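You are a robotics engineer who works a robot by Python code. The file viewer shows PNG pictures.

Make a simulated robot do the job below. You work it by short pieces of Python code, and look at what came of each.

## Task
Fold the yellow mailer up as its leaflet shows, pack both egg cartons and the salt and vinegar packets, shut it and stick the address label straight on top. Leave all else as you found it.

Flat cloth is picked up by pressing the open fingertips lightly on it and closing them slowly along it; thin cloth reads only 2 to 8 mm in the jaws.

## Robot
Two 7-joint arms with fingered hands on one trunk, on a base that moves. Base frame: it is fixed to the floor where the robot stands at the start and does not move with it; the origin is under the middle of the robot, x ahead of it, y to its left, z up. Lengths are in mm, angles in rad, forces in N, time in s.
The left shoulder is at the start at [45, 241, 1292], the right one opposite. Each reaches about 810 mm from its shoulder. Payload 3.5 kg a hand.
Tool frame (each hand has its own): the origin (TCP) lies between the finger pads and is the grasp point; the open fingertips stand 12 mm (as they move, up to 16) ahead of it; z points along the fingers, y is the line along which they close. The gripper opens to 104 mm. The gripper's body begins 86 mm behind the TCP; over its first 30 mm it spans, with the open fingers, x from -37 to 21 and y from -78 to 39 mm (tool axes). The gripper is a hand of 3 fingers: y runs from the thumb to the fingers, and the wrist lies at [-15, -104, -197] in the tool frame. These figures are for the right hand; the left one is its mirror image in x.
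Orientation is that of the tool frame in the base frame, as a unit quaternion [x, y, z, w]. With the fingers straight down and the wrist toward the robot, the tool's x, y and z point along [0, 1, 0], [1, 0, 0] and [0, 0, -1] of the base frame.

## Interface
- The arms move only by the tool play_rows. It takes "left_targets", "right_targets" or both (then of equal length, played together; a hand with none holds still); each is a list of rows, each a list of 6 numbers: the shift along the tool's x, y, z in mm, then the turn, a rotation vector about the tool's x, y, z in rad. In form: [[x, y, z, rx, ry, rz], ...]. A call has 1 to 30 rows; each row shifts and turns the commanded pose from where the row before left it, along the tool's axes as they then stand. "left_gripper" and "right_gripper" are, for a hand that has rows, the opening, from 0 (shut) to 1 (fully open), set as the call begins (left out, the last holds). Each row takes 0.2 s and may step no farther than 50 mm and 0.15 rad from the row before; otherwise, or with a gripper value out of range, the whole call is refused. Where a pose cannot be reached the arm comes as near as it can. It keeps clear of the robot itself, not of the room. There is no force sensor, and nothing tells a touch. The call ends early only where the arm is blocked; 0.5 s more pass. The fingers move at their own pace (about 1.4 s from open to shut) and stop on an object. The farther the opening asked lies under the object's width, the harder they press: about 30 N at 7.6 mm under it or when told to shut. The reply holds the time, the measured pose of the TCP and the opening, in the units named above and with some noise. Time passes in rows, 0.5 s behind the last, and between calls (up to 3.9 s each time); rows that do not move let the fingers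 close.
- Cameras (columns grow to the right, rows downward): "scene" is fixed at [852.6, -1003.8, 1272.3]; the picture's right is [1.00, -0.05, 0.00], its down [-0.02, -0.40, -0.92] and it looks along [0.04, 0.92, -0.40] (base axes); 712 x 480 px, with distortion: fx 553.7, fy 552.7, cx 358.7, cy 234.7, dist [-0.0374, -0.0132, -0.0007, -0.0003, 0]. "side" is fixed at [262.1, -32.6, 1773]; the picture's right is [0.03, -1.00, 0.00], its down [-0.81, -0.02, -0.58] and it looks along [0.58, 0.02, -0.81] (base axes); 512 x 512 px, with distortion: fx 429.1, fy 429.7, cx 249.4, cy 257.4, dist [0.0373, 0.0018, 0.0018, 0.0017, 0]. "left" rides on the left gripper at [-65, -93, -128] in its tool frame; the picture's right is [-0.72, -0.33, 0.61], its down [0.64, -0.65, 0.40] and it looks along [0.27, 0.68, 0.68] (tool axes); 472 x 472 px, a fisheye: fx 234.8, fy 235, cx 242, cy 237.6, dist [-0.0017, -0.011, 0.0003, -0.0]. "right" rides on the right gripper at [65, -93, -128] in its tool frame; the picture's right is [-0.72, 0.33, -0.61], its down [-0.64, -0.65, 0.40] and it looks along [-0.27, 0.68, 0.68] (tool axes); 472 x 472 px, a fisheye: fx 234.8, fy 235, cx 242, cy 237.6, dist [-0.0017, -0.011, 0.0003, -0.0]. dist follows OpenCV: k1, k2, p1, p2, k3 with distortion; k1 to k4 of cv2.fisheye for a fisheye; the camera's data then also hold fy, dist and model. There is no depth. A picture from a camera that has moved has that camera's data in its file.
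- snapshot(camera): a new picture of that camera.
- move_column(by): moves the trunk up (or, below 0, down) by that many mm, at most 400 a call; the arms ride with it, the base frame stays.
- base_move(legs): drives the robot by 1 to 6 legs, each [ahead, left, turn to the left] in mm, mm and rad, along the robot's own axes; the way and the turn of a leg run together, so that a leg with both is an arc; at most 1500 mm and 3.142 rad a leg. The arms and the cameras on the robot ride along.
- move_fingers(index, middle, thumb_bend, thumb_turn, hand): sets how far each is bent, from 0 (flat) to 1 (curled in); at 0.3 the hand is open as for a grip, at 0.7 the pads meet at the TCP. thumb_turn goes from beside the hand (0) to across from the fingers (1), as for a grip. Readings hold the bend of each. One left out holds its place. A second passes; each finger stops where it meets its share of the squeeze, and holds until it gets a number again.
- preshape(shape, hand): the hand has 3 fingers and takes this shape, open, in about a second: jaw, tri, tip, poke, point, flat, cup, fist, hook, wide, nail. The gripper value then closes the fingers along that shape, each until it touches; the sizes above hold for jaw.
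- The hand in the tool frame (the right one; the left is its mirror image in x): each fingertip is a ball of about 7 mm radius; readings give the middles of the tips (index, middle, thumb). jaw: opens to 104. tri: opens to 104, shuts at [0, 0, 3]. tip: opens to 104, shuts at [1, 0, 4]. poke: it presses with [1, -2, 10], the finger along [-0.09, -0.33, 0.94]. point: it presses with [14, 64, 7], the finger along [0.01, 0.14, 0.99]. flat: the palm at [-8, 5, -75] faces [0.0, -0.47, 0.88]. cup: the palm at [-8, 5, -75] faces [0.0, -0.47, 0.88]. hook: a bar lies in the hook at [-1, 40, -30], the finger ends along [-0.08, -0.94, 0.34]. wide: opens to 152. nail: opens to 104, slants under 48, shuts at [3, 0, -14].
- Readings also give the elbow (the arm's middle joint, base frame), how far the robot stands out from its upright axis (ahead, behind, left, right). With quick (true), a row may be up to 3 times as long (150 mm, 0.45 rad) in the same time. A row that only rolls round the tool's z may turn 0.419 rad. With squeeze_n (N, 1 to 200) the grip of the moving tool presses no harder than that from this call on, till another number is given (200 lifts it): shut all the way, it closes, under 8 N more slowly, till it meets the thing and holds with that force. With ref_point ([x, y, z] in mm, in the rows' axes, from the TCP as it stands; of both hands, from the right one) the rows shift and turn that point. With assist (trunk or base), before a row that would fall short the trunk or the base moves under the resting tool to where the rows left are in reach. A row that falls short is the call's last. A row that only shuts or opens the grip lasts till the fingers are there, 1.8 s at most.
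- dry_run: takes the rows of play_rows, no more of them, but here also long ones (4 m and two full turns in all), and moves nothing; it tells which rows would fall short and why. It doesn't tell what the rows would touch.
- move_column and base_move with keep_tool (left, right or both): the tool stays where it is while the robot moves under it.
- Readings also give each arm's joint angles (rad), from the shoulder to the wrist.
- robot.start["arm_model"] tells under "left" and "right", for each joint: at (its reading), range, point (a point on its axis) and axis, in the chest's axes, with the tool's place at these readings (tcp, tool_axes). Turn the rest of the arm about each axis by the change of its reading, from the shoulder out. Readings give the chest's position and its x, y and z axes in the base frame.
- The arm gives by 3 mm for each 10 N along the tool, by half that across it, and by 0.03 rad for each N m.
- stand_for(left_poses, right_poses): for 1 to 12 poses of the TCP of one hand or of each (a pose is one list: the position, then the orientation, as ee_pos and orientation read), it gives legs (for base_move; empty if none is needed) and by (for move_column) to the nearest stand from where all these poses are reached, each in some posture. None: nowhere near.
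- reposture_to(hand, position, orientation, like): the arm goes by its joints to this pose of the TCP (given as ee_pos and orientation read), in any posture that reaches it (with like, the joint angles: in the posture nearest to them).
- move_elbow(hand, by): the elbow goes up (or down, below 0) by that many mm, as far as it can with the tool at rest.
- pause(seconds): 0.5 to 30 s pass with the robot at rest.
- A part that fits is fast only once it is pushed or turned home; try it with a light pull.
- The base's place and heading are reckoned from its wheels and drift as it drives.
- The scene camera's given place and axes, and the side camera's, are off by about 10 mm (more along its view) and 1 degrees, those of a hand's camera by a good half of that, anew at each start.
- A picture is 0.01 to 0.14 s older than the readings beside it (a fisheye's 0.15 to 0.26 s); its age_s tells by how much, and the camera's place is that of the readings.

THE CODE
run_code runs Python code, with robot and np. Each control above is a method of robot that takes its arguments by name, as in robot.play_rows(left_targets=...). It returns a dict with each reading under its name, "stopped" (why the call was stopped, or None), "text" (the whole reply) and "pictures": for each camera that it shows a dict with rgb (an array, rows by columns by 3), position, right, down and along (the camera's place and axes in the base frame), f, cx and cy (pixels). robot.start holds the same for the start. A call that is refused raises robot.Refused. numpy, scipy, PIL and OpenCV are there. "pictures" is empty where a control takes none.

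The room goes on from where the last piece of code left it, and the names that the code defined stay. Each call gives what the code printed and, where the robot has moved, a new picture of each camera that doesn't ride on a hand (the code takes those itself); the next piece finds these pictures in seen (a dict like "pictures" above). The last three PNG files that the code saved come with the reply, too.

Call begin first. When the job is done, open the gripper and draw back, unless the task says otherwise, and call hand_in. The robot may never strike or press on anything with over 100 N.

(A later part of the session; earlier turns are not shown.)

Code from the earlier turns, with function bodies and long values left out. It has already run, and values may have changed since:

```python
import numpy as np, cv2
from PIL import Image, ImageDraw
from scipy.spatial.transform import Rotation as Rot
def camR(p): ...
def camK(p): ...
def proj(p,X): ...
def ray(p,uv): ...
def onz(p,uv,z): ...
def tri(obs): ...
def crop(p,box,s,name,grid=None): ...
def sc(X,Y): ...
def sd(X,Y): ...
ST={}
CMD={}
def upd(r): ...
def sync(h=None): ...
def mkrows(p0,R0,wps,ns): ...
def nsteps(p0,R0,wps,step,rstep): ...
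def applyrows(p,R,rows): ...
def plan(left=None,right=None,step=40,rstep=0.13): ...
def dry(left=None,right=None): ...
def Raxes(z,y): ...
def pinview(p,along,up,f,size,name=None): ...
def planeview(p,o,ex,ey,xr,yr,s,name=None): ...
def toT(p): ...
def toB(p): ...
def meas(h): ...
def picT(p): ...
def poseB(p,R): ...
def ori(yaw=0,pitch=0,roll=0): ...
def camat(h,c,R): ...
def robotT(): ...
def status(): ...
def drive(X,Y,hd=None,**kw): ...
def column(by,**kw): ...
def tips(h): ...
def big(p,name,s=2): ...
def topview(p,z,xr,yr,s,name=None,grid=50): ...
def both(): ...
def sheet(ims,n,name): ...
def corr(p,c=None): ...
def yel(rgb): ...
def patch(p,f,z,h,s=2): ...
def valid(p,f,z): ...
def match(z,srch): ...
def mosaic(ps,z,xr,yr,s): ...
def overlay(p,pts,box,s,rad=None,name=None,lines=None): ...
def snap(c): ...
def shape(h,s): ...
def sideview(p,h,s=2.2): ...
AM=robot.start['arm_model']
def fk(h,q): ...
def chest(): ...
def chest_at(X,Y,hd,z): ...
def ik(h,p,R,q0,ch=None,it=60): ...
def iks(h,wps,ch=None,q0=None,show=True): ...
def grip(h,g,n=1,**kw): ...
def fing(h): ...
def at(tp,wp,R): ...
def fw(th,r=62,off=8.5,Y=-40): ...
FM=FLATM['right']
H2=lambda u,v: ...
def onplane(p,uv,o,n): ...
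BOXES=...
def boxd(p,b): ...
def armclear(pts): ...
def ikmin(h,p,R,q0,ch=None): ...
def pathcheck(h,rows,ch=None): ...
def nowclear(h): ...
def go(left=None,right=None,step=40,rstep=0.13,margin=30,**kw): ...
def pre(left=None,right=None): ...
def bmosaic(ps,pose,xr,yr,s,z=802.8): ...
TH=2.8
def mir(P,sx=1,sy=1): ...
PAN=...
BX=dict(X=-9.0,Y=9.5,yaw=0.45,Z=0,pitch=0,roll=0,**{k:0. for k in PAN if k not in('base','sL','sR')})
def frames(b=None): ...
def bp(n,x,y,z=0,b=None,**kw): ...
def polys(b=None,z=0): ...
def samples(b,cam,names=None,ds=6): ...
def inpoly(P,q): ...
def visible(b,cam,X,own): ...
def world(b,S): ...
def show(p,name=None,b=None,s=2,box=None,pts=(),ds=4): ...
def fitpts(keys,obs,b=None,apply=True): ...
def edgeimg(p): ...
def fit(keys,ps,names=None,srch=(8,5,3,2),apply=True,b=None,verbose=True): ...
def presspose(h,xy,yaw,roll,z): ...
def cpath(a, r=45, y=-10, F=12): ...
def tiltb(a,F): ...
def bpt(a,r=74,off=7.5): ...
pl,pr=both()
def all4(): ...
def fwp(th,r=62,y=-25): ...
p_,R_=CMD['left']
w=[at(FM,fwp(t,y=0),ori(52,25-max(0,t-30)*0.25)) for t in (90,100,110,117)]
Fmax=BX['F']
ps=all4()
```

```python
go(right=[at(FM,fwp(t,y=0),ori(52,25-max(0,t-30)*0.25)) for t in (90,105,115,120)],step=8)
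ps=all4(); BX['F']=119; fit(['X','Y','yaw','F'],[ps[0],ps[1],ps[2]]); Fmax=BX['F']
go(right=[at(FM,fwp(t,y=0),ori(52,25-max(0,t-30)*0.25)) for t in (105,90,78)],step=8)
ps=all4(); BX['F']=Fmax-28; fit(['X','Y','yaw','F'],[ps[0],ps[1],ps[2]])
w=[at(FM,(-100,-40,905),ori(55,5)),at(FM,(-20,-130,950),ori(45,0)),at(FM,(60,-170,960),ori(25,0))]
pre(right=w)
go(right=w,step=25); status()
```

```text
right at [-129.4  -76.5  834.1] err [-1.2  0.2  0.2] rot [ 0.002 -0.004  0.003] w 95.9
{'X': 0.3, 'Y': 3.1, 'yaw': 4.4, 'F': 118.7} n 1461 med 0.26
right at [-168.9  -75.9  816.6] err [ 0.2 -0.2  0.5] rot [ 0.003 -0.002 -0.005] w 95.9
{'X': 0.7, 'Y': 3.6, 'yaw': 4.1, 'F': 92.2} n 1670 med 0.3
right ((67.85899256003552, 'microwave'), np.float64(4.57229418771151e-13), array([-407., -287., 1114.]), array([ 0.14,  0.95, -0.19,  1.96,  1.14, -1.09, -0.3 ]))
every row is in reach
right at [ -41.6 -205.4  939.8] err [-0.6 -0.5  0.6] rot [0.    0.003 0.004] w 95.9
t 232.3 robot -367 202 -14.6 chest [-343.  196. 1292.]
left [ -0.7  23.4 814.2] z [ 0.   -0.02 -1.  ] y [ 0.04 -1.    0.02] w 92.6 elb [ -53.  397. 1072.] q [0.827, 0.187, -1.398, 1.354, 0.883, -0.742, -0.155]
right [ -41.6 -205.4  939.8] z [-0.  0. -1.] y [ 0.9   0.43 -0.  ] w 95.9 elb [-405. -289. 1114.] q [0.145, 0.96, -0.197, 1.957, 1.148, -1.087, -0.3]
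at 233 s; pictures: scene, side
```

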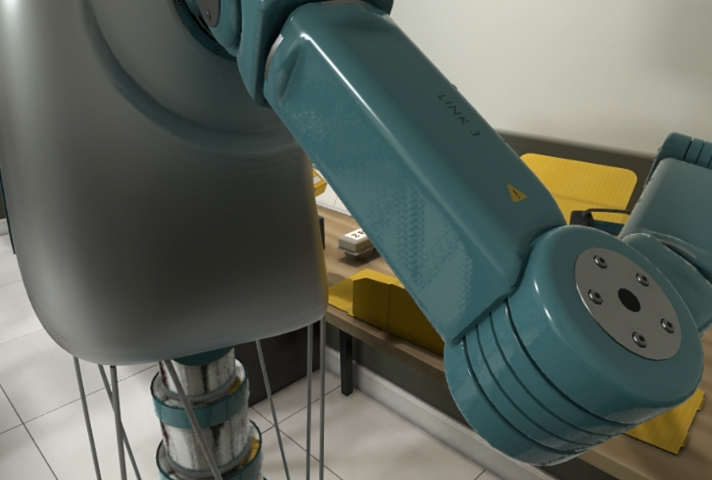

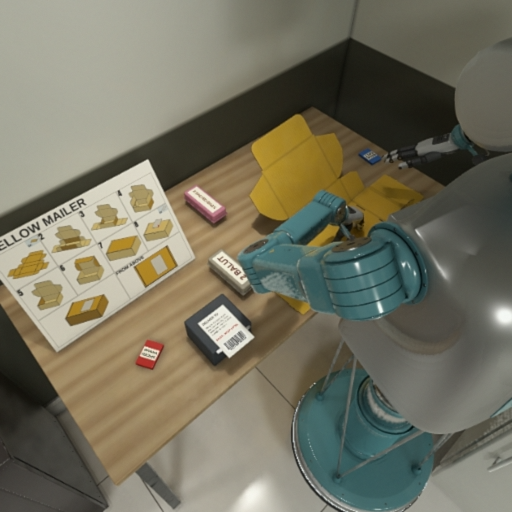

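```python
helper8 = r'''
def arcpts(a,b,L,bulge,n=6):
    a,b=np.array(a,float),np.array(b,float); d=np.linalg.norm(b-a); u=(b-a)/d
    v=np.array(bulge,float); v=v-u*(v@u); v/=np.linalg.norm(v)+1e-9
    if d>=L-0.5: return np.linspace(a,b,n)
    from scipy.optimize import brentq
    t=brentq(lambda t:np.sin(t)/t-d/L,1e-4,3.1); r=L/(2*t)
    s=np.linspace(-t,t,n); return (a+b)/2+np.outer(r*np.sin(s),u)+np.outer(r*(np.cos(s)-np.cos(t)),v)
def handpts(h,tp=None):
    tp=np.array(ST[h+'_fingertips'] if tp is None else tp,float); m=np.array([1 if h=='right' else -1,1,1.]); tp=tp*m
    out=[]
    for nm,K,t,L in (('index',(5,30,-78),tp[0],88),('middle',(-14,30,-80),tp[1],92)):
        u=t-np.array(K); bul=np.array([0,u[2],-u[1]])
        P=arcpts(K,t,L,bul,8)
        out+=[(nm+('_tip' if i==7 else '_d' if i==6 else ''),p,7 if i==7 else 8.5) for i,p in enumerate(P)]
    u=tp[2]-np.array((10,-24,-96)); P=arcpts((10,-24,-96),tp[2],108,[0,-u[2],u[1]],9)
    out+=[('thumb'+('_tip' if i==8 else '_d' if i==7 else ''),p,[14,15,14,11,10,9,9,8,7][i]) for i,p in enumerate(P)]
    for s in np.linspace(0,1,5):
        for x in (-18+s*-4,-5-s*4,7-s*2): out.append(('palm',np.array([x,24-s*72,-86-s*38]),11+s*8))
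    out+=[('ring',np.array([-12,-64,-146.]),36),('wrist',np.array([-15,-85,-172.]),34),('wrist',np.array([-15,-104,-197.]),44),('cam',np.array([68,-101,-136.]),22),('cam',np.array([40,-85,-148.]),9)]
    return [(n,p*m,r) for n,p,r in out]
def paneldist(b,X):
    T=frames(b); D={}
    for n in PAN:
        R,t=T[n]; q=(X-t)@R; P=np.array(PAN[n][3],float); a=P; c=np.roll(P,-1,0); e=c-a
        s=np.clip((((q[:,None,:2]-a)*e).sum(2))/(e*e).sum(1),0,1); dd=np.linalg.norm(q[:,None,:2]-a-s[...,None]*e,axis=2).min(1)
        dd[inpoly(P,q[:,:2])]=0
        D[n]=np.hypot(dd,np.maximum(np.abs(q[:,2]+TH/2)-TH/2,0))
    return D
def hclear(h,pose,b=None,tp=None,thr=6,skip=(),objs=True):
    H=handpts(h,tp); X=pose[0]+pose[1].apply(np.array([p for _,p,_ in H])); r=np.array([a for _,_,a in H]); nm=[n for n,_,_ in H]
    D=paneldist(b or BX,X)
    if objs:
        for n,bx in {**BOXES,**OBJS}.items():
            if n!='leaflet': D[n]=boxd(X,bx)
        q=X-[243,0,800]; D['leaflet']=np.where(X[:,1]>300,np.hypot(np.maximum(q@[-0.866,0,0.5],0),np.maximum(368-X[:,1],0)),999)
    out={}
    for n,d in D.items():
        for k,v in zip(nm,d-r):
            if v<thr and (k,n) not in skip and k not in skip and n not in skip: out[(k,n)]=min(out.get((k,n),99),v)
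    return ' '.join(f'{k[0]}~{k[1]}:{v:.0f}' for k,v in sorted(out.items(),key=lambda a:a[1]))
def hhclear(pl,pr,tl=None,tr=None):
    A=handpts('left',tl); B=handpts('right',tr)
    XA=pl[0]+pl[1].apply(np.array([p for _,p,_ in A])); XB=pr[0]+pr[1].apply(np.array([p for _,p,_ in B]))
    d=np.linalg.norm(XA[:,None]-XB[None],axis=2)-np.array([a[2] for a in A])[:,None]-np.array([a[2] for a in B])[None]
    i,j=np.unravel_index(d.argmin(),d.shape); return round(float(d.min())),A[i][0],B[j][0]
OBJS={'balut':((55,316,800),(195,375,856)),'pink':((295,222,800),(440,288,856)),'blue':((150,-335,800),(215,-285,812))}
TP={'point':[[13.1,63.5,0.1],[-10.1,-6.6,-57.8],[17.7,31.8,-27.4]],'poke':[[1.5,0.6,3.1],[-9.2,-3.7,-46.6],[6.1,-2.5,-40.8]],
'flat':[[11.6,95,-22],[-11.1,106.3,-20.8],[40,56.9,-47]]}
def tpof(h,s):
    if isinstance(s,str): t=np.array(TP[s],float)
    else:
        w=s*104/2+7; t=np.array([[6,w,3.5],[-11,w,3.8],[0,-w-0.5,2.8]])
    return t*[1 if h=='right' else -1,1,1]
def showhand(p,h,name,s=2,box=None):
    H,W=p['rgb'].shape[:2]; box=box or (0,0,W,H); im=crop(p,box,s,None); d=ImageDraw.Draw(im); P,R=meas(h)
    for n,q,r in handpts(h):
        Q=P+R.apply(q); uv=(proj(p,Q)[0]+.5-np.array(box[:2]))*s; rr=r/np.linalg.norm(Q-p['position'])*p['f']*s
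        d.ellipse([uv[0]-rr,uv[1]-rr,uv[0]+rr,uv[1]+rr],outline=(255,0,0))
    im.save(name)
'''
open('helper8.py','w').write(helper8); exec(helper8)
pl,pr=both(); showhand(pr,'left','a.png',4,(0,0,260,260))
PT=tpof('right','point')
def bwp(th,r=68,y=-50): return bp('B',79+r,y,-TH-7,B=th)
def bwpose(th,y=-50): return at(PT[0],bwp(th,y=y),ori(BX['yaw']+103,20,np.interp(th,[40,95,120],[38,0,-12])))
print(ori(90,0,20).apply([0,0,-1]))
for th in (44,60,80,100,118): print(th,hclear('right',bwpose(th),dict(BX,B=th),PT))
for st in [(-345,70,20,1230),(-345,70,10,1200),(-345,100,20,1200)]:
    c2=chest_at(*st); print(st)
    iks('right',[(np.array([100,-250,950.]),ori(50,10))]+[bwpose(t) for t in (44,80,118)],c2)
```

```text
[ 0.342 -0.     0.94 ]
44 index_d~B:-2 index~lid:-1 index_d~lid:-1 index_tip~B:0 index~B:3 thumb_tip~lid:5
60 index_d~B:-1 index_tip~B:0 index_d~lid:0 index~lid:1 index~B:4
80 index_tip~B:-0 index_d~B:1 index_d~lid:2 index~lid:3 index~B:5
100 index_tip~B:-0 index_d~B:2 index_d~lid:3 thumb_tip~B:6 thumb_tip~lid:6 index~lid:6
118 index_tip~B:0 index_d~B:4 index_d~lid:5 thumb_d~B:6 thumb_tip~B:6
(-345, 70, 20, 1230)
right [ 100. -250.  950.] err 0.0 q [-0.48  0.7   0.87  2.07  1.49 -1.34 -0.71] elb [-241. -373. 1034.] wr [  23. -365. 1126.]
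right [165. -88. 814.] err 63.1 q [ 1.1   0.42 -0.68  0.05  1.55 -1.99 -1.85] elb [  53. -155. 1102.] wr [ 293. -198.  963.]
right [133. -92. 843.] err 1682.4 q [ 2.95 -0.38 -0.89  0.05  1.36 -1.9  -2.98] elb [-217.    2. 1496.] wr [-177.  117. 1748.]
right [ 89. -96. 846.] err 1627.2 q [ 2.95 -0.38 -0.73  0.05  1.51 -1.99 -2.98] elb [-219.   -2. 1498.] wr [-178.  115. 1749.]
(-345, 70, 10, 1200)
right [ 100. -250.  950.] err 0.0 q [-0.3   1.04  0.52  2.02  1.58 -1.15 -0.57] elb [-241. -427. 1058.] wr [  23. -365. 1126.]
right [165. -88. 814.] err 86.6 q [ 1.21  0.25 -0.84  0.06  1.63 -1.99 -1.77] elb [  24. -165. 1092.] wr [ 274. -202.  972.]
right [133. -92. 843.] err 1663.1 q [ 2.95 -0.38 -1.4   0.05  1.13 -1.75 -2.98] elb [-220.  -12. 1460.] wr [-166.   91. 1715.]
right [ 89. -96. 846.] err 1518.3 q [ 2.95 -0.38 -1.01  0.05  1.53 -1.99 -2.98] elb [-229.  -17. 1464.] wr [-171.   88. 1717.]
(-345, 100, 20, 1200)
right [ 100. -250.  950.] err 0.0 q [-0.51  0.76  0.99  2.01  1.59 -1.41 -0.73] elb [-235. -355. 1020.] wr [  23. -365. 1126.]
right [165. -88. 814.] err 52.8 q [ 1.1   0.5  -0.81  0.14  1.72 -1.99 -1.81] elb [  52. -147. 1074.] wr [ 300. -193.  952.]
right [133. -92. 843.] err 1728.5 q [ 2.95 -0.38 -1.29  0.05  1.27 -1.69 -2.98] elb [-210.   40. 1461.] wr [-174.  151. 1715.]
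right [ 89. -96. 846.] err 1587.6 q [ 2.95 -0.38 -1.22  0.05  1.35 -1.92 -2.98] elb [-211.   39. 1462.] wr [-174.  151. 1716.]
at 237 s; pictures: scene, side, a.png
```

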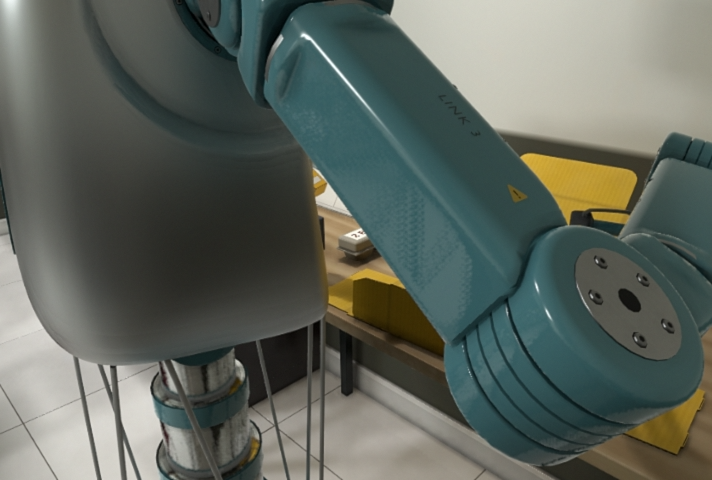

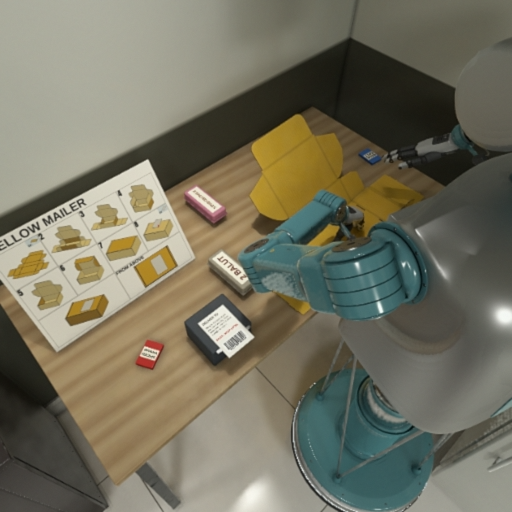

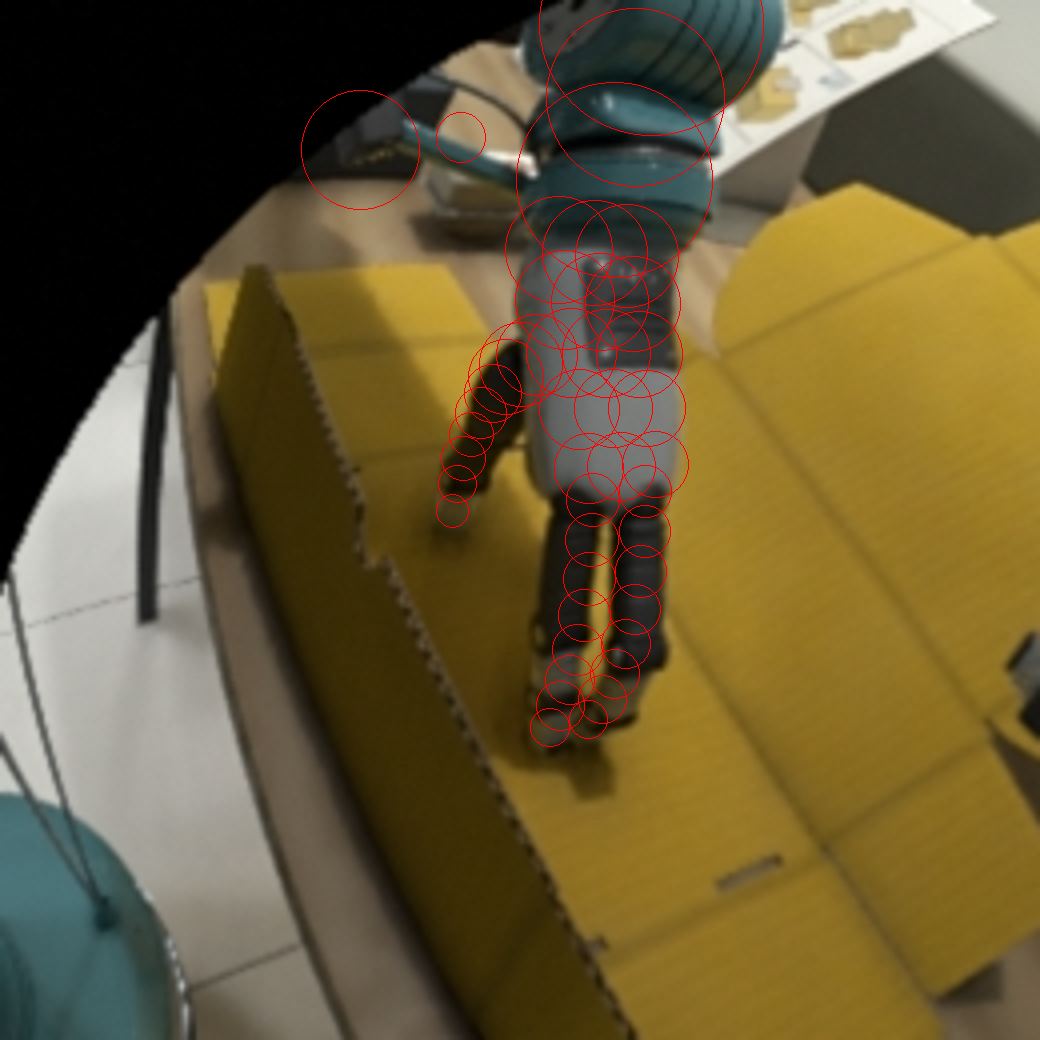

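```python
def ik(h,p,R,q0,ch=None,it=60):
    c,C=ch or chest(); pt=C.T@(np.array(p)-c); Rt=C.T@R.as_matrix()
    lim=np.array(AM[h]['range']); q=np.array(q0,float); mid=lim.mean(1); hw=(lim[:,1]-lim[:,0])/2
    for i in range(it):
        P,M,pts,axs=fk(h,q)
        e=np.concatenate([(pt-P)/300,Rot.from_matrix(Rt@M.T).as_rotvec()])
        J=np.concatenate([np.cross(axs,P-pts).T/300,axs.T])
        Ji=J.T@np.linalg.inv(J@J.T+(1e-3+0.05*min(1,e@e))*np.eye(6))
        g=-((q-mid)/hw)**7*0.3
        dq=Ji@e+(np.eye(7)-np.linalg.pinv(J)@J)@g*(i<it-15)
        dq*=min(1,0.3/(np.abs(dq).max()+1e-9))
        q=np.clip(q+dq,lim[:,0]+0.02,lim[:,1]-0.02); q[3]=max(q[3],0.42)
    P,M,pts,axs=fk(h,q)
    return q,np.linalg.norm(pt-P)+300*Rot.from_matrix(Rt@M.T).magnitude(),pts@C.T+c
def bwpose(th,b,y=-50): return at(PT[0],bp('B',79+68,y,-TH-7,b,B=th),ori(b['yaw']+106,20,np.interp(th,[40,95,120],[42,0,-12])))
for X,Y,yw in [(20,20,-55),(20,20,-65)]:
    b=dict(BX,X=X,Y=Y,yaw=yw)
    iks('right',[bwpose(t,b) for t in (44,60,80,100,118)])
    P_=polys(b); print({n:P_[n][:,:2].round().tolist() for n in ('base',)}, P_['iR'][[1,10]].round(),P_['iL'][[1,10]].round(),P_['tuck'][[3,4]].round())
    for hy,pt,x in [(0,10,-25),(-45,5,-30),(-70,0,-40)]:
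        hp=(bp('base',x,-10,10,b),ori(yw+hy,pt))
        print(hy,[hclear('left',hp,dict(b,B=t),tpof('left',0.25 if hy==0 else 0.8),skip=('base','table')) for t in (100,118)],hhclear(hp,bwpose(118,b),tpof('left',0.5),PT))
        iks('left',[hp])
```

```text
right [  28. -169.  813.] err 283.9 q [ 1.    0.32 -0.65  0.42  1.81 -1.69 -1.74] elb [-164. -179. 1136.] wr [  77. -276. 1032.]
right [  21. -159.  829.] err 137.6 q [ 0.92  0.38 -0.58  0.42  1.8  -1.56 -1.7 ] elb [-187. -195. 1120.] wr [  37. -311. 1000.]
right [   9. -144.  843.] err 0.0 q [ 0.45  0.6  -0.39  1.12  1.74 -1.23 -1.38] elb [-310. -228. 1064.] wr [ -52. -304.  986.]
right [  -5. -125.  849.] err 0.0 q [ 0.18  0.65 -0.29  1.52  1.59 -0.96 -1.31] elb [-377. -225. 1050.] wr [-104. -258.  999.]
right [ -18. -108.  846.] err 0.0 q [ 0.02  0.64 -0.26  1.71  1.45 -0.79 -1.29] elb [-415. -215. 1044.] wr [-140. -222.  995.]
{'base': [[-127.0, 14.0], [76.0, 156.0], [167.0, 26.0], [-36.0, -116.0]]} [[-263.  -88.  803.]
 [-179. -209.  803.]] [[219. 249. 803.]
 [303. 128. 803.]] [[ 121. -285. 1019.]
 [ 272. -180. 1019.]]
0 ['thumb~F:-13', 'thumb~F:-13'] (39, 'index', 'index_tip')
left [ -3.  35. 813.] err 0.0 q [ 0.46  0.21 -1.17  1.59  0.02 -0.83  0.59] elb [-132.  427. 1017.] wr [-69. 156. 989.]
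-45 ['thumb~F:-8 thumb_d~F:1', 'thumb~F:-8 thumb_d~F:1'] (33, 'middle', 'index_tip')
left [ -5.  39. 813.] err 0.0 q [ 0.82  0.24 -1.37  1.33  1.21 -0.72 -0.62] elb [ -50.  413. 1075.] wr [  31.  156. 1000.]
-70 ['thumb~F:-0', 'wrist~tuck:-17 wrist~lid:-15 wrist~wL:-7 thumb~F:-0 ring~lid:4'] (51, 'middle', 'index_d')
left [-11.  47. 813.] err 0.0 q [ 0.91  0.12 -1.38  1.11  1.48 -0.99 -1.16] elb [ -39.  372. 1093.] wr [  61.  124. 1010.]
right [  -5. -167.  813.] err 194.4 q [ 0.88  0.4  -0.51  0.42  1.82 -1.63 -1.64] elb [-196. -198. 1113.] wr [  22. -321.  987.]
right [ -10. -157.  829.] err 0.0 q [ 0.52  0.55 -0.35  0.84  1.8  -1.38 -1.36] elb [-289. -221. 1066.] wr [ -61. -336.  952.]
right [ -19. -139.  843.] err 0.0 q [ 0.19  0.63 -0.22  1.41  1.66 -1.08 -1.2 ] elb [-372. -222. 1048.] wr [-107. -287.  986.]
right [ -30. -119.  849.] err 0.0 q [-0.03  0.65 -0.19  1.73  1.43 -0.81 -1.11] elb [-426. -214. 1045.] wr [-151. -233.  999.]
right [ -40. -100.  846.] err 0.0 q [-0.15  0.63 -0.21  1.88  1.21 -0.63 -1.03] elb [-455. -201. 1043.] wr [-179. -191.  995.]
{'base': [[-126.0, 39.0], [99.0, 144.0], [166.0, 1.0], [-59.0, -104.0]]} [[-278.  -38.  803.]
 [-215. -171.  803.]] [[255. 211. 803.]
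 [318.  78. 803.]] [[  67. -298. 1019.]
 [ 234. -220. 1019.]]
0 ['thumb~F:-13', 'thumb~F:-13'] (39, 'index', 'index_tip')
left [  0.  38. 813.] err 0.0 q [ 0.54  0.27 -1.21  1.57  0.26 -0.73  0.38] elb [-109.  438. 1030.] wr [-44. 169. 989.]
-45 ['thumb~F:-8 thumb_d~F:1', 'thumb~F:-8 thumb_d~F:1'] (33, 'middle', 'index_tip')
left [ -2.  43. 813.] err 0.0 q [ 0.85  0.2  -1.35  1.22  1.42 -0.81 -0.94] elb [ -44.  401. 1082.] wr [  54.  152. 1000.]
-70 ['thumb~F:-0', 'wrist~tuck:-17 wrist~lid:-15 wrist~wL:-7 thumb~F:-0 ring~lid:4'] (51, 'middle', 'index_d')
left [ -6.  52. 813.] err 0.0 q [ 0.94  0.06 -1.37  0.98  1.57 -1.11 -1.4 ] elb [ -38.  353. 1100.] wr [  79.  115. 1010.]
at 237 s; pictures: none, as the robot has not moved
```

```python
def hmin(h,pose,b,tp,skip=('base','table')):
    H=handpts(h,tp); X=pose[0]+pose[1].apply(np.array([p for _,p,_ in H])); r=np.array([a for _,_,a in H])
    D=paneldist(b,X); return min(((d-r).min(),n) for n,d in D.items() if n not in skip)
b=dict(BX,X=20,Y=20,yaw=-60,B=119,lid=3)
res=[]
for g in (0.5,0.75,1.0):
  for hy in (-30,-45,-60,-75,-90):
    for roll in (0,8,16):
      for x in (-10,-20,-30,-40):
        for y in (-20,20,60):
            hp=(bp('base',x,y,10,b),ori(-60+hy,0,roll)); res.append((round(hmin('left',hp,b,tpof('left',g))[0],1),g,hy,roll,x,y))
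res.sort(reverse=True)
for g in (0.5,0.75,1.0): print([r for r in res if r[1]==g][:6])
for st in [(-355,120,-15,1250),(-355,140,-10,1230),(-355,100,-10,1260)]:
    c2=chest_at(*st); print(st)
    o=iks('right',[bwpose(t,b) for t in (118,80,44)],c2); print([armclear(a[2]) for a in o])
    iks('left',[(bp('base',-30,20,10,b),ori(-120,0,8))],c2)
```

```text
[(np.float64(5.9), 0.5, -60, 16, -10, 60), (np.float64(3.0), 0.5, -45, 16, -10, 60), (np.float64(3.0), 0.5, -45, 16, -10, 20), (np.float64(3.0), 0.5, -45, 16, -10, -20), (np.float64(1.9), 0.5, -75, 16, -20, 60), (np.float64(1.2), 0.5, -45, 8, -20, -20)]
[(np.float64(5.9), 0.75, -60, 16, -10, 60), (np.float64(1.9), 0.75, -45, 16, -10, 60), (np.float64(1.9), 0.75, -45, 16, -10, 20), (np.float64(1.9), 0.75, -45, 16, -10, -20), (np.float64(1.9), 0.75, -75, 16, -20, 60), (np.float64(0.4), 0.75, -45, 8, -20, -20)]
[(np.float64(5.9), 1.0, -60, 16, -10, 60), (np.float64(2.7), 1.0, -45, 16, -10, 60), (np.float64(2.7), 1.0, -45, 16, -10, 20), (np.float64(2.7), 1.0, -45, 16, -10, -20), (np.float64(2.0), 1.0, -75, 16, -20, 60), (np.float64(0.6), 1.0, -45, 8, -20, -20)]
(-355, 120, -15, 1250)
right [ -29. -105.  846.] err 0.0 q [-0.04  0.7  -0.46  2.08  0.88 -0.64 -0.6 ] elb [-424. -301. 1008.] wr [-160. -208.  995.]
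right [  -5. -142.  843.] err 0.0 q [ 0.27  0.73 -0.5   1.68  1.63 -0.91 -0.94] elb [-355. -327. 1025.] wr [ -80. -297.  986.]
right [  11. -169.  813.] err 0.0 q [ 0.68  0.44 -0.55  0.7   1.88 -1.51 -1.26] elb [-230. -282. 1035.] wr [   7. -369.  913.]
[(128.3120592323509, 'table'), (118.82243820508779, 'table'), (53.92458033317371, 'table')]
left [ 22.  56. 813.] err 0.0 q [ 0.91  0.54 -1.39  1.65  1.37 -0.88 -0.97] elb [ -16.  414. 1071.] wr [  64.  153. 1010.]
(-355, 140, -10, 1230)
right [ -29. -105.  846.] err 0.0 q [-0.2   0.82 -0.29  2.18  0.92 -0.59 -0.54] elb [-419. -312. 1017.] wr [-160. -208.  995.]
right [  -5. -142.  843.] err 0.0 q [ 0.12  0.86 -0.35  1.76  1.72 -0.88 -0.94] elb [-355. -331. 1027.] wr [ -80. -297.  986.]
right [  11. -169.  813.] err 0.0 q [ 0.56  0.6  -0.45  0.9   1.94 -1.5  -1.17] elb [-241. -287. 1015.] wr [   7. -369.  913.]
[(128.31205923235075, 'table'), (118.82243820508768, 'table'), (53.92458033317348, 'table')]
left [ 22.  56. 813.] err 0.0 q [ 0.97  0.38 -1.39  1.56  1.39 -0.95 -0.98] elb [ -27.  414. 1053.] wr [  64.  153. 1010.]
(-355, 100, -10, 1260)
right [ -29. -105.  846.] err 0.0 q [-0.16  0.7  -0.42  2.13  0.74 -0.58 -0.49] elb [-415. -322. 1021.] wr [-160. -208.  995.]
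right [  -5. -142.  843.] err 0.0 q [ 0.16  0.82 -0.51  1.76  1.66 -0.76 -0.92] elb [-346. -361. 1047.] wr [ -80. -297.  986.]
right [  11. -169.  813.] err 0.0 q [ 0.52  0.52 -0.46  0.9   1.89 -1.43 -1.2 ] elb [-240. -305. 1028.] wr [   7. -369.  913.]
[(128.3120592323509, 'table'), (101.23428880411893, 'wallR'), (53.92458033317325, 'table')]
left [ 22.  56. 813.] err 0.0 q [ 0.91  0.48 -1.4   1.57  1.42 -0.9  -1.09] elb [ -40.  404. 1076.] wr [  64.  153. 1010.]
at 237 s; pictures: none, as the robot has not moved
```

```python
p_,R_=CMD['left']
go(left=(p_+[0,0,20],R_),step=8)
go(right=at(FM,(120,-230,1010),ori(10,5)),left=(np.array([-20,40,950.]),ori(-70,0)),lg=0.4,check=True)
w=(bp('F',-162.5-45,30,-1.4),ori(BX['yaw'],0)); pre(left=w)
go(left=w)
ps=all4(); fit(['X','Y','yaw','F','B','lid'],ps); show(ps[0],'l.png'); show(ps[1],'r.png'); status()
```

```text
left at [ -1.7  26.2 826.6] err [ 0.3  1.2 -0.8] rot [-0.003  0.    -0.002] w 102.0
left at [-17.4  40.6 950.8] err [2.6 0.6 0.8] rot [-0.003 -0.004  0.002] w 42.7
right at [  16.2 -238.5  981.2] err [ 0.6 -1.4  1.2] rot [ 0.002 -0.    -0.   ] w 95.9
left ((118.62428040923078, 'printer'), np.float64(25.02167740723584), array([-151.,  300., 1038.]), array([ 0.54, -0.21, -1.3 ,  1.69, -0.28, -1.99,  1.48]))
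every row is in reach
left at [-74.9  29.1 928.9] err [ 0.4  0.9 -0.9] rot [-0.004 -0.002  0.001] w 41.2
{'X': 1.5, 'Y': 3.7, 'yaw': 4.2, 'F': 94.9, 'B': 45.3, 'lid': -1.9} n 2817 med 0.26
t 245.2 robot -367 202 -14.6 chest [-343.  194. 1291.]
left [-74.6  28.8 929.3] z [-0. -0. -1.] y [ 1.    0.07 -0.  ] w 41.2 elb [ -53.  285. 1121.] q [1.03, -0.171, -1.674, 1.696, 0.412, -2.002, 2.051]
right [  16.7 -239.1  980.9] z [ 0.09  0.02 -1.  ] y [0.98 0.17 0.09] w 95.9 elb [-373. -281. 1105.] q [0.293, 0.876, -0.171, 1.892, 0.991, -1.127, -0.068]
at 245 s; pictures: scene, side, l.png, r.png
```

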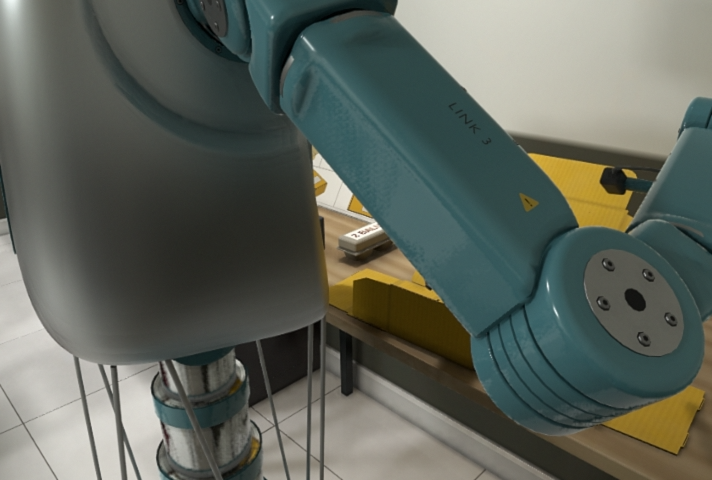

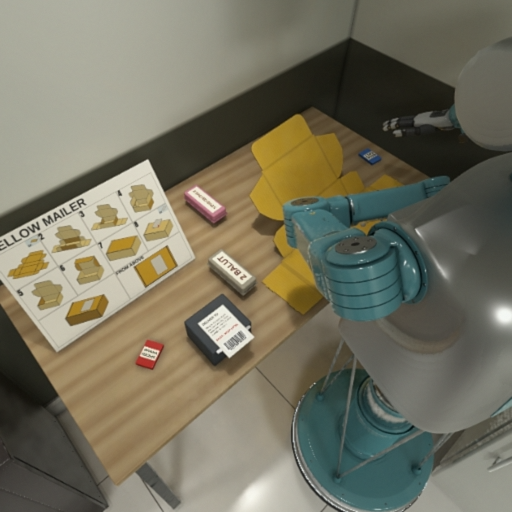

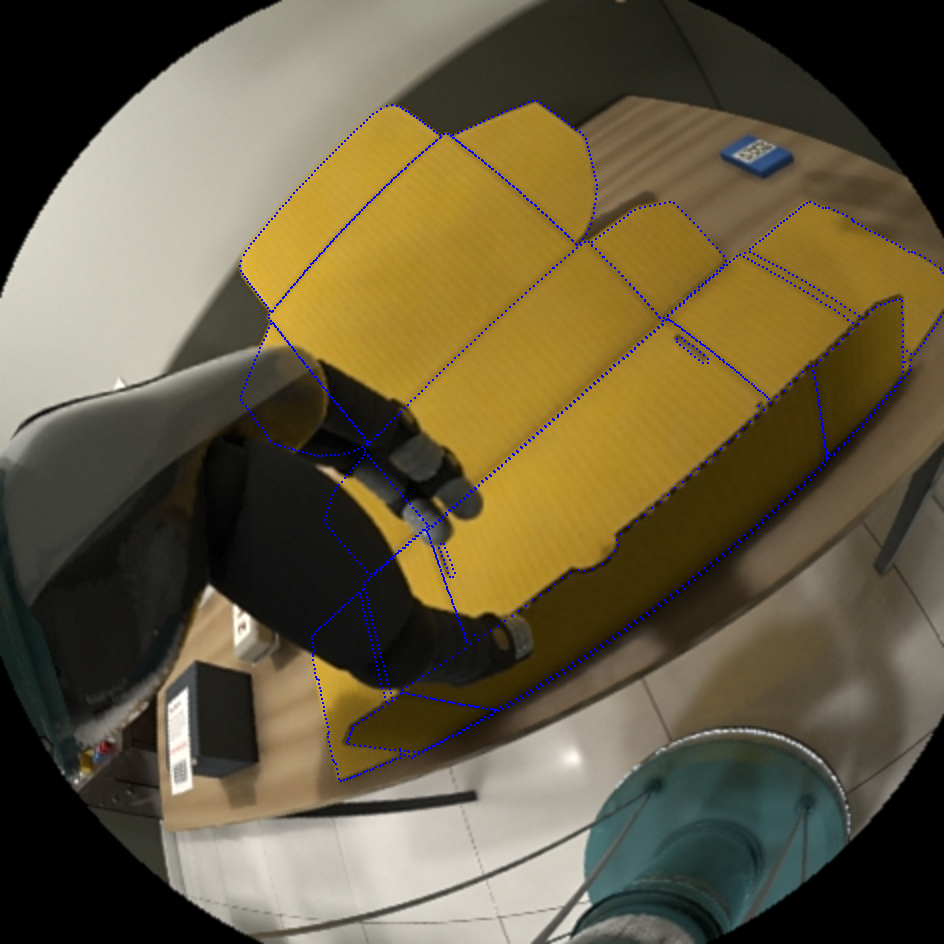

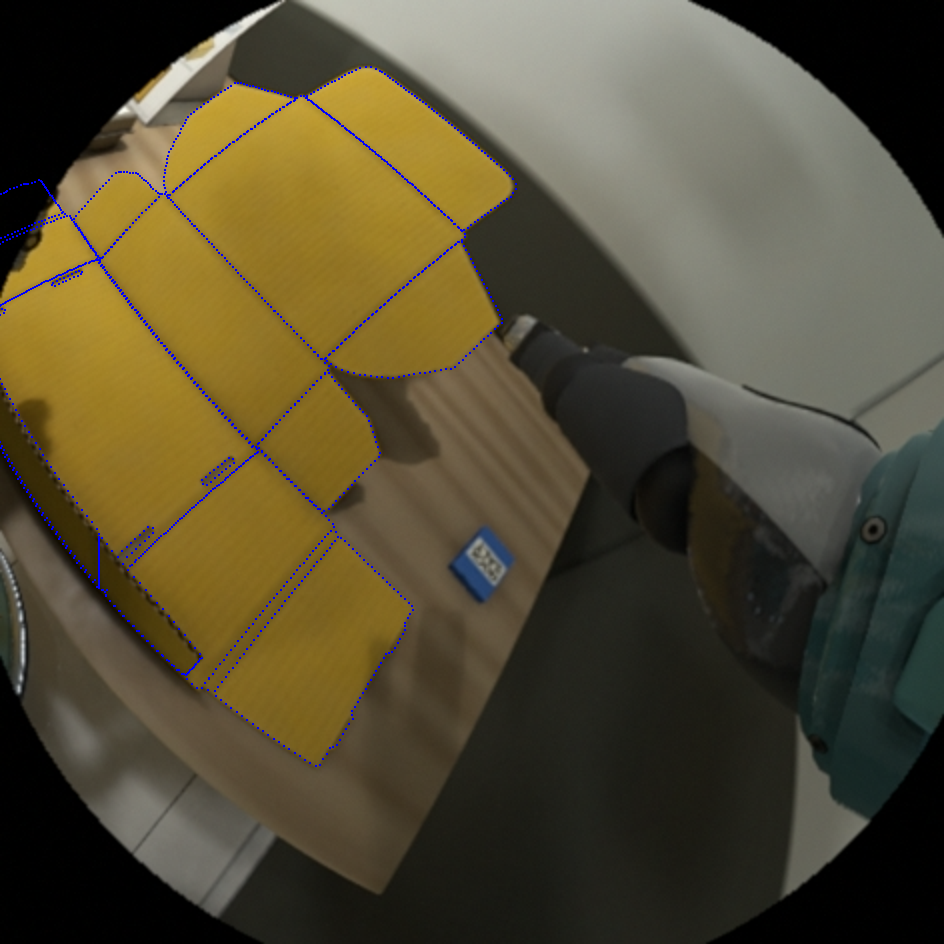

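```python
for HZ in (-2.8,-1.4,0,1):
    print(HZ,end=' '); fit(['X','Y','yaw','F','B','lid'],ps[:2],apply=False,srch=(3,2))
HZ=-1.4
drive(-357,122,None,keep_tool='both'); status(); print(nowclear('right'),nowclear('left'))
```

```text
-2.8 {'X': 1.3, 'Y': 4.1, 'yaw': 4.2, 'F': 94.7, 'B': 44.3, 'lid': -0.2} n 1890 med 0.26
-1.4 {'X': 1.5, 'Y': 4.1, 'yaw': 4.2, 'F': 95.0, 'B': 44.5, 'lid': -0.6} n 1906 med 0.26
0 {'X': 1.6, 'Y': 4.0, 'yaw': 4.2, 'F': 95.4, 'B': 45.0, 'lid': -1.6} n 1900 med 0.26
1 {'X': 1.4, 'Y': 3.9, 'yaw': 4.2, 'F': 95.8, 'B': 45.3, 'lid': -2.1} n 1894 med 0.26
t 247.0 robot -361 167 -14.8 chest [-338.  159. 1293.]
left [-74.9  28.9 929.2] z [-0. -0. -1.] y [ 1.    0.07 -0.  ] w 41.2 elb [ -29.  272. 1138.] q [1.107, -0.086, -1.761, 1.855, 0.513, -2.011, 2.189]
right [  16.4 -238.7  980.5] z [ 0.09  0.02 -1.  ] y [0.98 0.17 0.09] w 95.9 elb [-370. -311. 1097.] q [0.274, 0.84, -0.206, 1.997, 0.894, -1.161, 0.042]
(148.99576533414654, 'wallR') (227.35717939095628, 'printer')
at 247 s; pictures: scene, side
```

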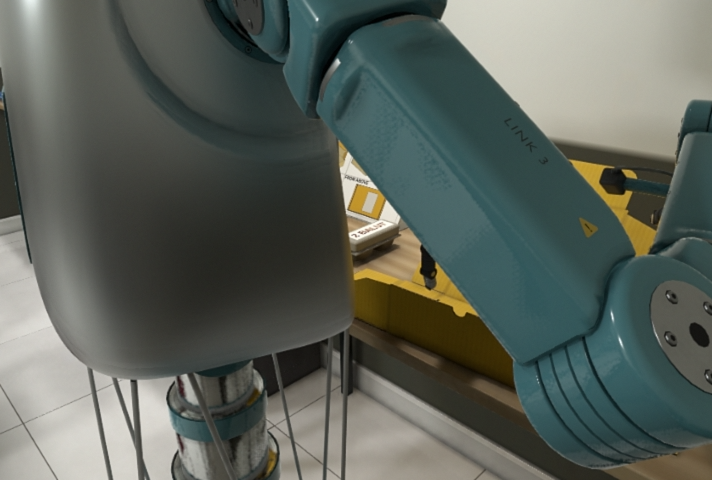

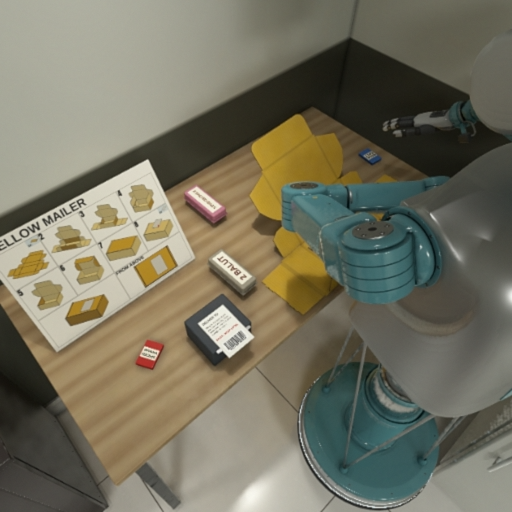

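```python
pl,pr=both(); fit(['X','Y','yaw','F','B','lid'],[pl,pr])
g0=(bp('F',-140,30,-1.4),ori(BX['yaw'],0))
def carry(g,b0,X,Y,yaw,dz=0):
    Rz=Rot.from_euler('z',yaw-b0['yaw'],degrees=True)
    return (np.array([X,Y,dz])+Rz.apply(g[0]-[b0['X'],b0['Y'],0]),Rz*g[1])
b0=dict(BX)
route=[(15,-12,0),(25,-15,-15),(25,-12,-30),(22,0,-45),(20,20,-60)]
w=[g0]+[carry(g0,b0,*r) for r in route]
pre(left=w)
def blankclear(b):
    S=samples(b,np.array([0,0,2000.]),ds=8); X,_=world(b,S)
    d={n:round(float(boxd(X,bx).min())) for n,bx in {**OBJS,'printer':BOXES['printer']}.items()}
    x,y,_=robotT(); d['robot']=round(float(np.hypot(X[:,0]-x,X[:,1]-y).min()))
    return d
for r in route:
    b=dict(b0,X=r[0],Y=r[1],yaw=r[2]); print(r,blankclear(b),hclear('right',CMD['right'],b,thr=30))
```

```text
{'X': 1.7, 'Y': 4.5, 'yaw': 4.1, 'F': 94.9, 'B': 44.5, 'lid': -0.6} n 1912 med 0.27
left ((177.5430301702761, 'table'), np.float64(4.5471965908707946e-13), array([  36.,  416., 1220.]), array([ 1.45,  0.43, -2.2 ,  1.94,  0.3 , -0.75,  1.45]))
every row is in reach
(15, -12, 0) {'balut': 31, 'pink': 113, 'blue': 61, 'printer': 125, 'robot': 295} 
(25, -15, -15) {'balut': 31, 'pink': 124, 'blue': 84, 'printer': 123, 'robot': 339} 
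(25, -12, -30) {'balut': 39, 'pink': 64, 'blue': 110, 'printer': 134, 'robot': 343} 
(22, 0, -45) {'balut': 59, 'pink': 53, 'blue': 142, 'printer': 173, 'robot': 308} 
(20, 20, -60) {'balut': 96, 'pink': 42, 'blue': 176, 'printer': 225, 'robot': 242} middle_tip~tuck:10 middle_d~tuck:17 middle~tuck:25
at 248 s; pictures: scene, side
```

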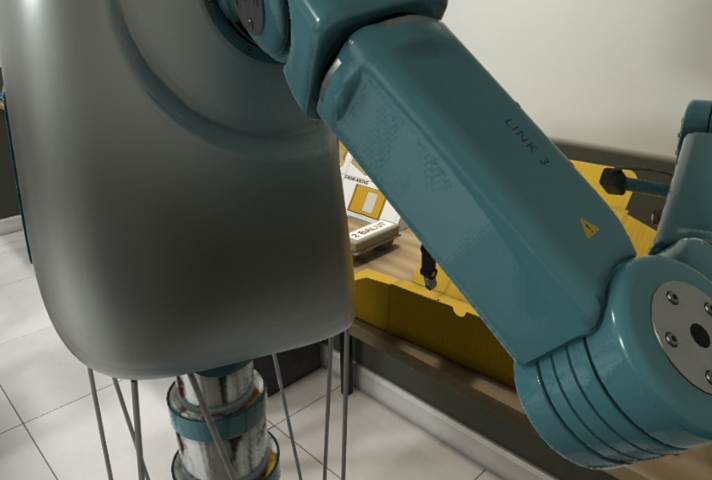

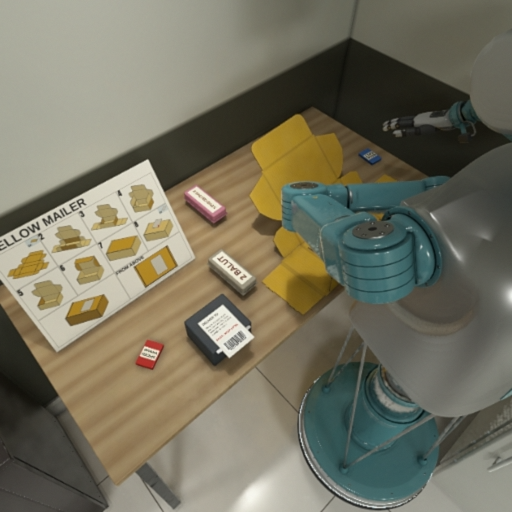

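```python
shape('right','point')
w_r=at(PT[0],(0,-300,900),ori(10,10)); print(hclear('right',w_r,dict(b0,X=20,Y=20,yaw=-60),PT,thr=40),hclear('right',w_r,b0,PT,thr=40)); pre(right=w_r)
go(right=w_r); print(toT(ST['right_elbow']),nowclear('right'))
go(left=g0,step=20)
grip('left',0,8,squeeze_n=12); fing('left')
pl,pr=both(); show(pl,'a.png')
go(left=w[1:3],step=10,rstep=0.05)
pl,pr=both(); BX.update(X=25,Y=-15,yaw=-15); fit(['X','Y','yaw','F','B'],[pl,pr]); show(pl,'l.png'); show(pr,'r.png');
```

```text
index~wR:29 thumb_tip~wR:33 thumb_d~wR:40 
right ((109.87198102066691, 'microwave'), np.float64(4.266066550367756e-13), array([-462., -312., 1117.]), array([-0.21,  0.95,  0.03,  1.79,  1.25, -0.67, -0.45]))
every row is in reach
right at [ -59.6 -322.   889.5] err [-0.3  1.7  0.4] rot [0.002 0.003 0.005] w 95.8
[-464.468 -312.89  1116.3  ] (109.750882998326, 'microwave')
left at [-74.9  29.8 863.2] err [-0.9  0.6  1. ] rot [ 0.001  0.003 -0.003] w 41.2
left jaw [0.71, 0.7, 0.7, 1.0] [[-4.8, 4.5, 3.2], [10.3, 5.1, 4.7], [1.0, -8.0, 3.5]] 0.0
left at [-38.4  34.7 863.1] err [0.2 1.6 0.9] rot [-0.001 -0.004  0.004] w 0.0
{'X': 26.3, 'Y': -16.2, 'yaw': -16.1, 'F': 94.5, 'B': 43.7} n 560 med 0.28
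at 259 s; pictures: scene, side, a.png, l.png, r.png
```

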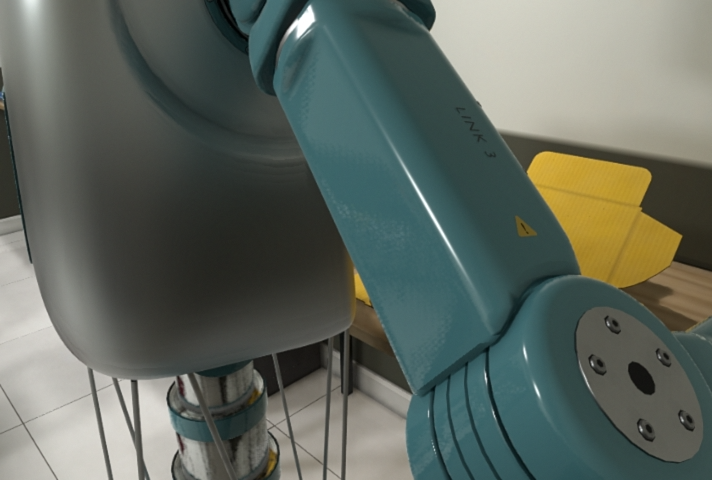

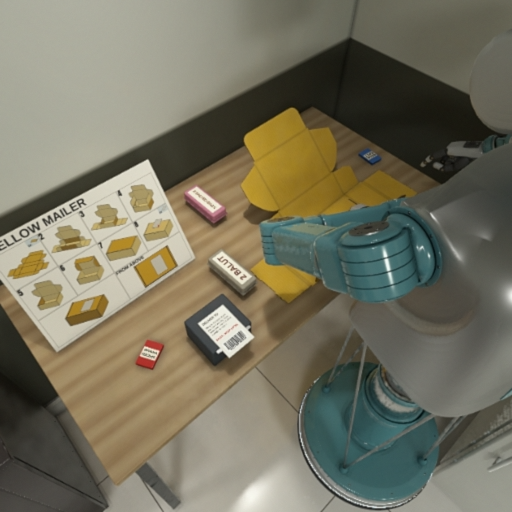

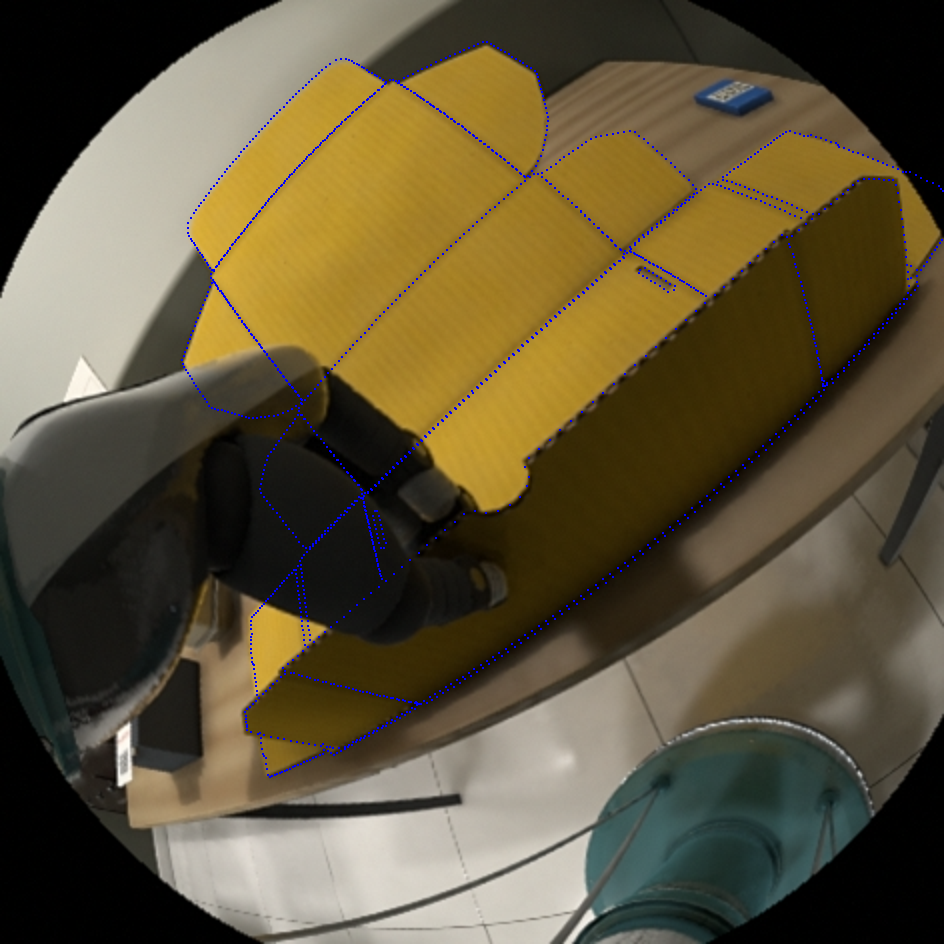

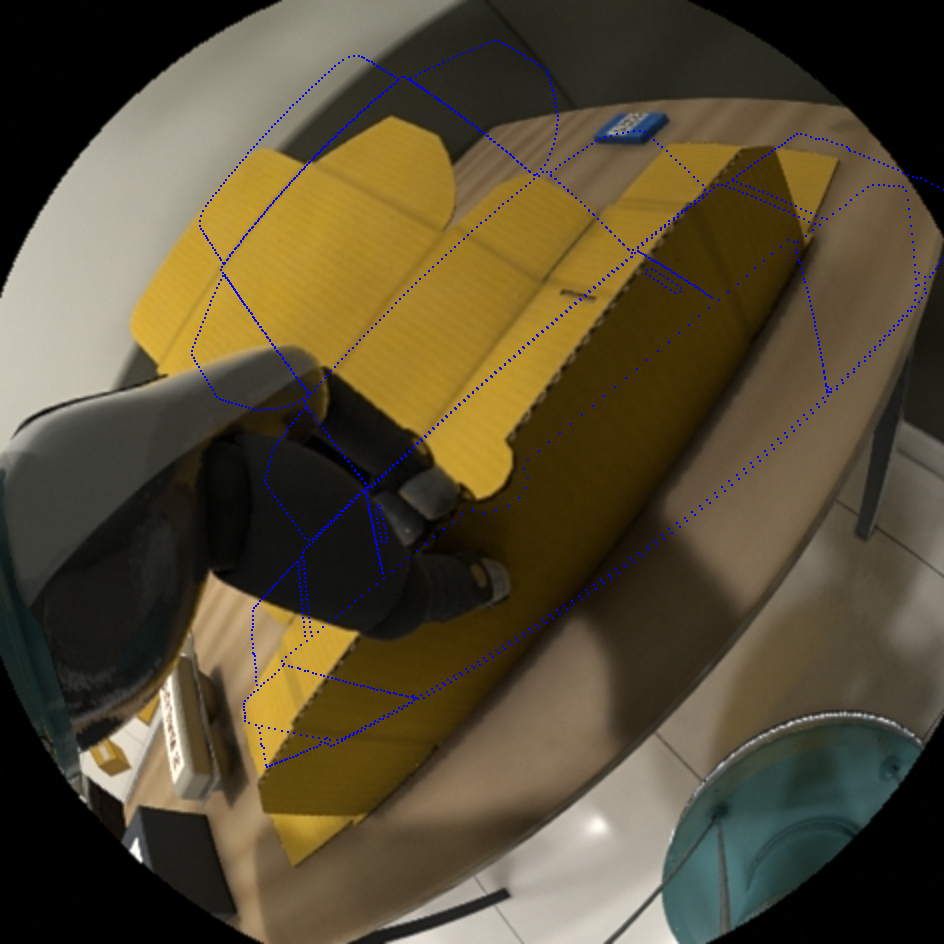

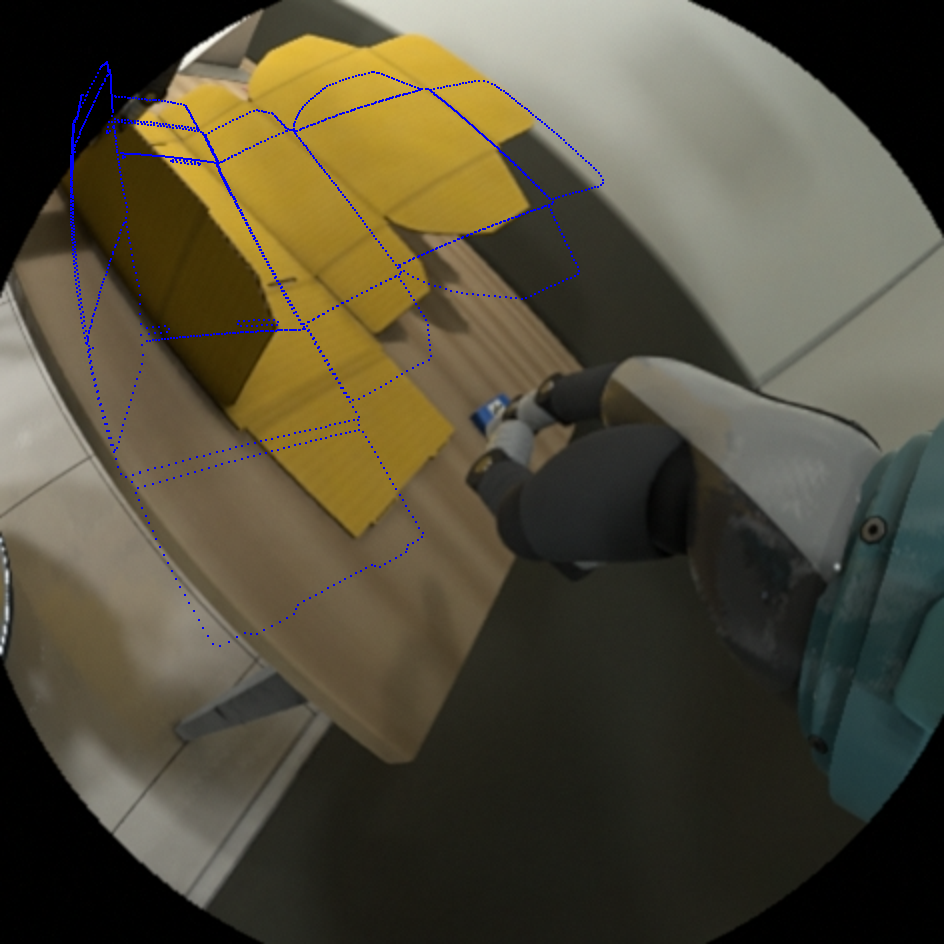

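```python
BX.update(X=40,Y=10,yaw=2,F=95,B=44.5); fit(['X','Y','yaw'],[pl,pr],srch=(14,8,5,3)); fit(['X','Y','yaw','F','B'],[pl,pr]); print(blankclear(BX)); fing('left')
grip('left',0,8,squeeze_n=30); fing('left')
pl,pr=both(); fit(['X','Y','yaw'],[pl,pr],srch=(20,14,8,5,3)); fit(['X','Y','yaw','F','B'],[pl,pr]); show(pl,'l.png'); show(pr,'r.png');
```

```text
{'X': 38.1, 'Y': 5.5, 'yaw': 1.8} n 1801 med 0.46
{'X': 38.4, 'Y': 5.4, 'yaw': 1.9, 'F': 93.2, 'B': 43.8} n 1820 med 0.25
{'balut': 12, 'pink': 92, 'blue': 29, 'printer': 106, 'robot': 313}
left jaw [0.7, 0.71, 0.7, 1.0] [[-6.5, 7.0, 3.7], [10.6, 3.1, 3.2], [-1.0, -7.1, 3.2]] 0.0
left jaw [0.7, 0.71, 0.7, 1.0] [[-7.3, 6.2, 3.1], [7.8, 2.0, 3.0], [-1.9, -6.7, 3.0]] 0.0
{'X': 37.1, 'Y': 1.9, 'yaw': 0.3} n 1837 med 0.32
{'X': 37.1, 'Y': 2.0, 'yaw': 0.3, 'F': 93.4, 'B': 43.7} n 1838 med 0.26
at 262 s; pictures: scene, side, l.png, r.png
```

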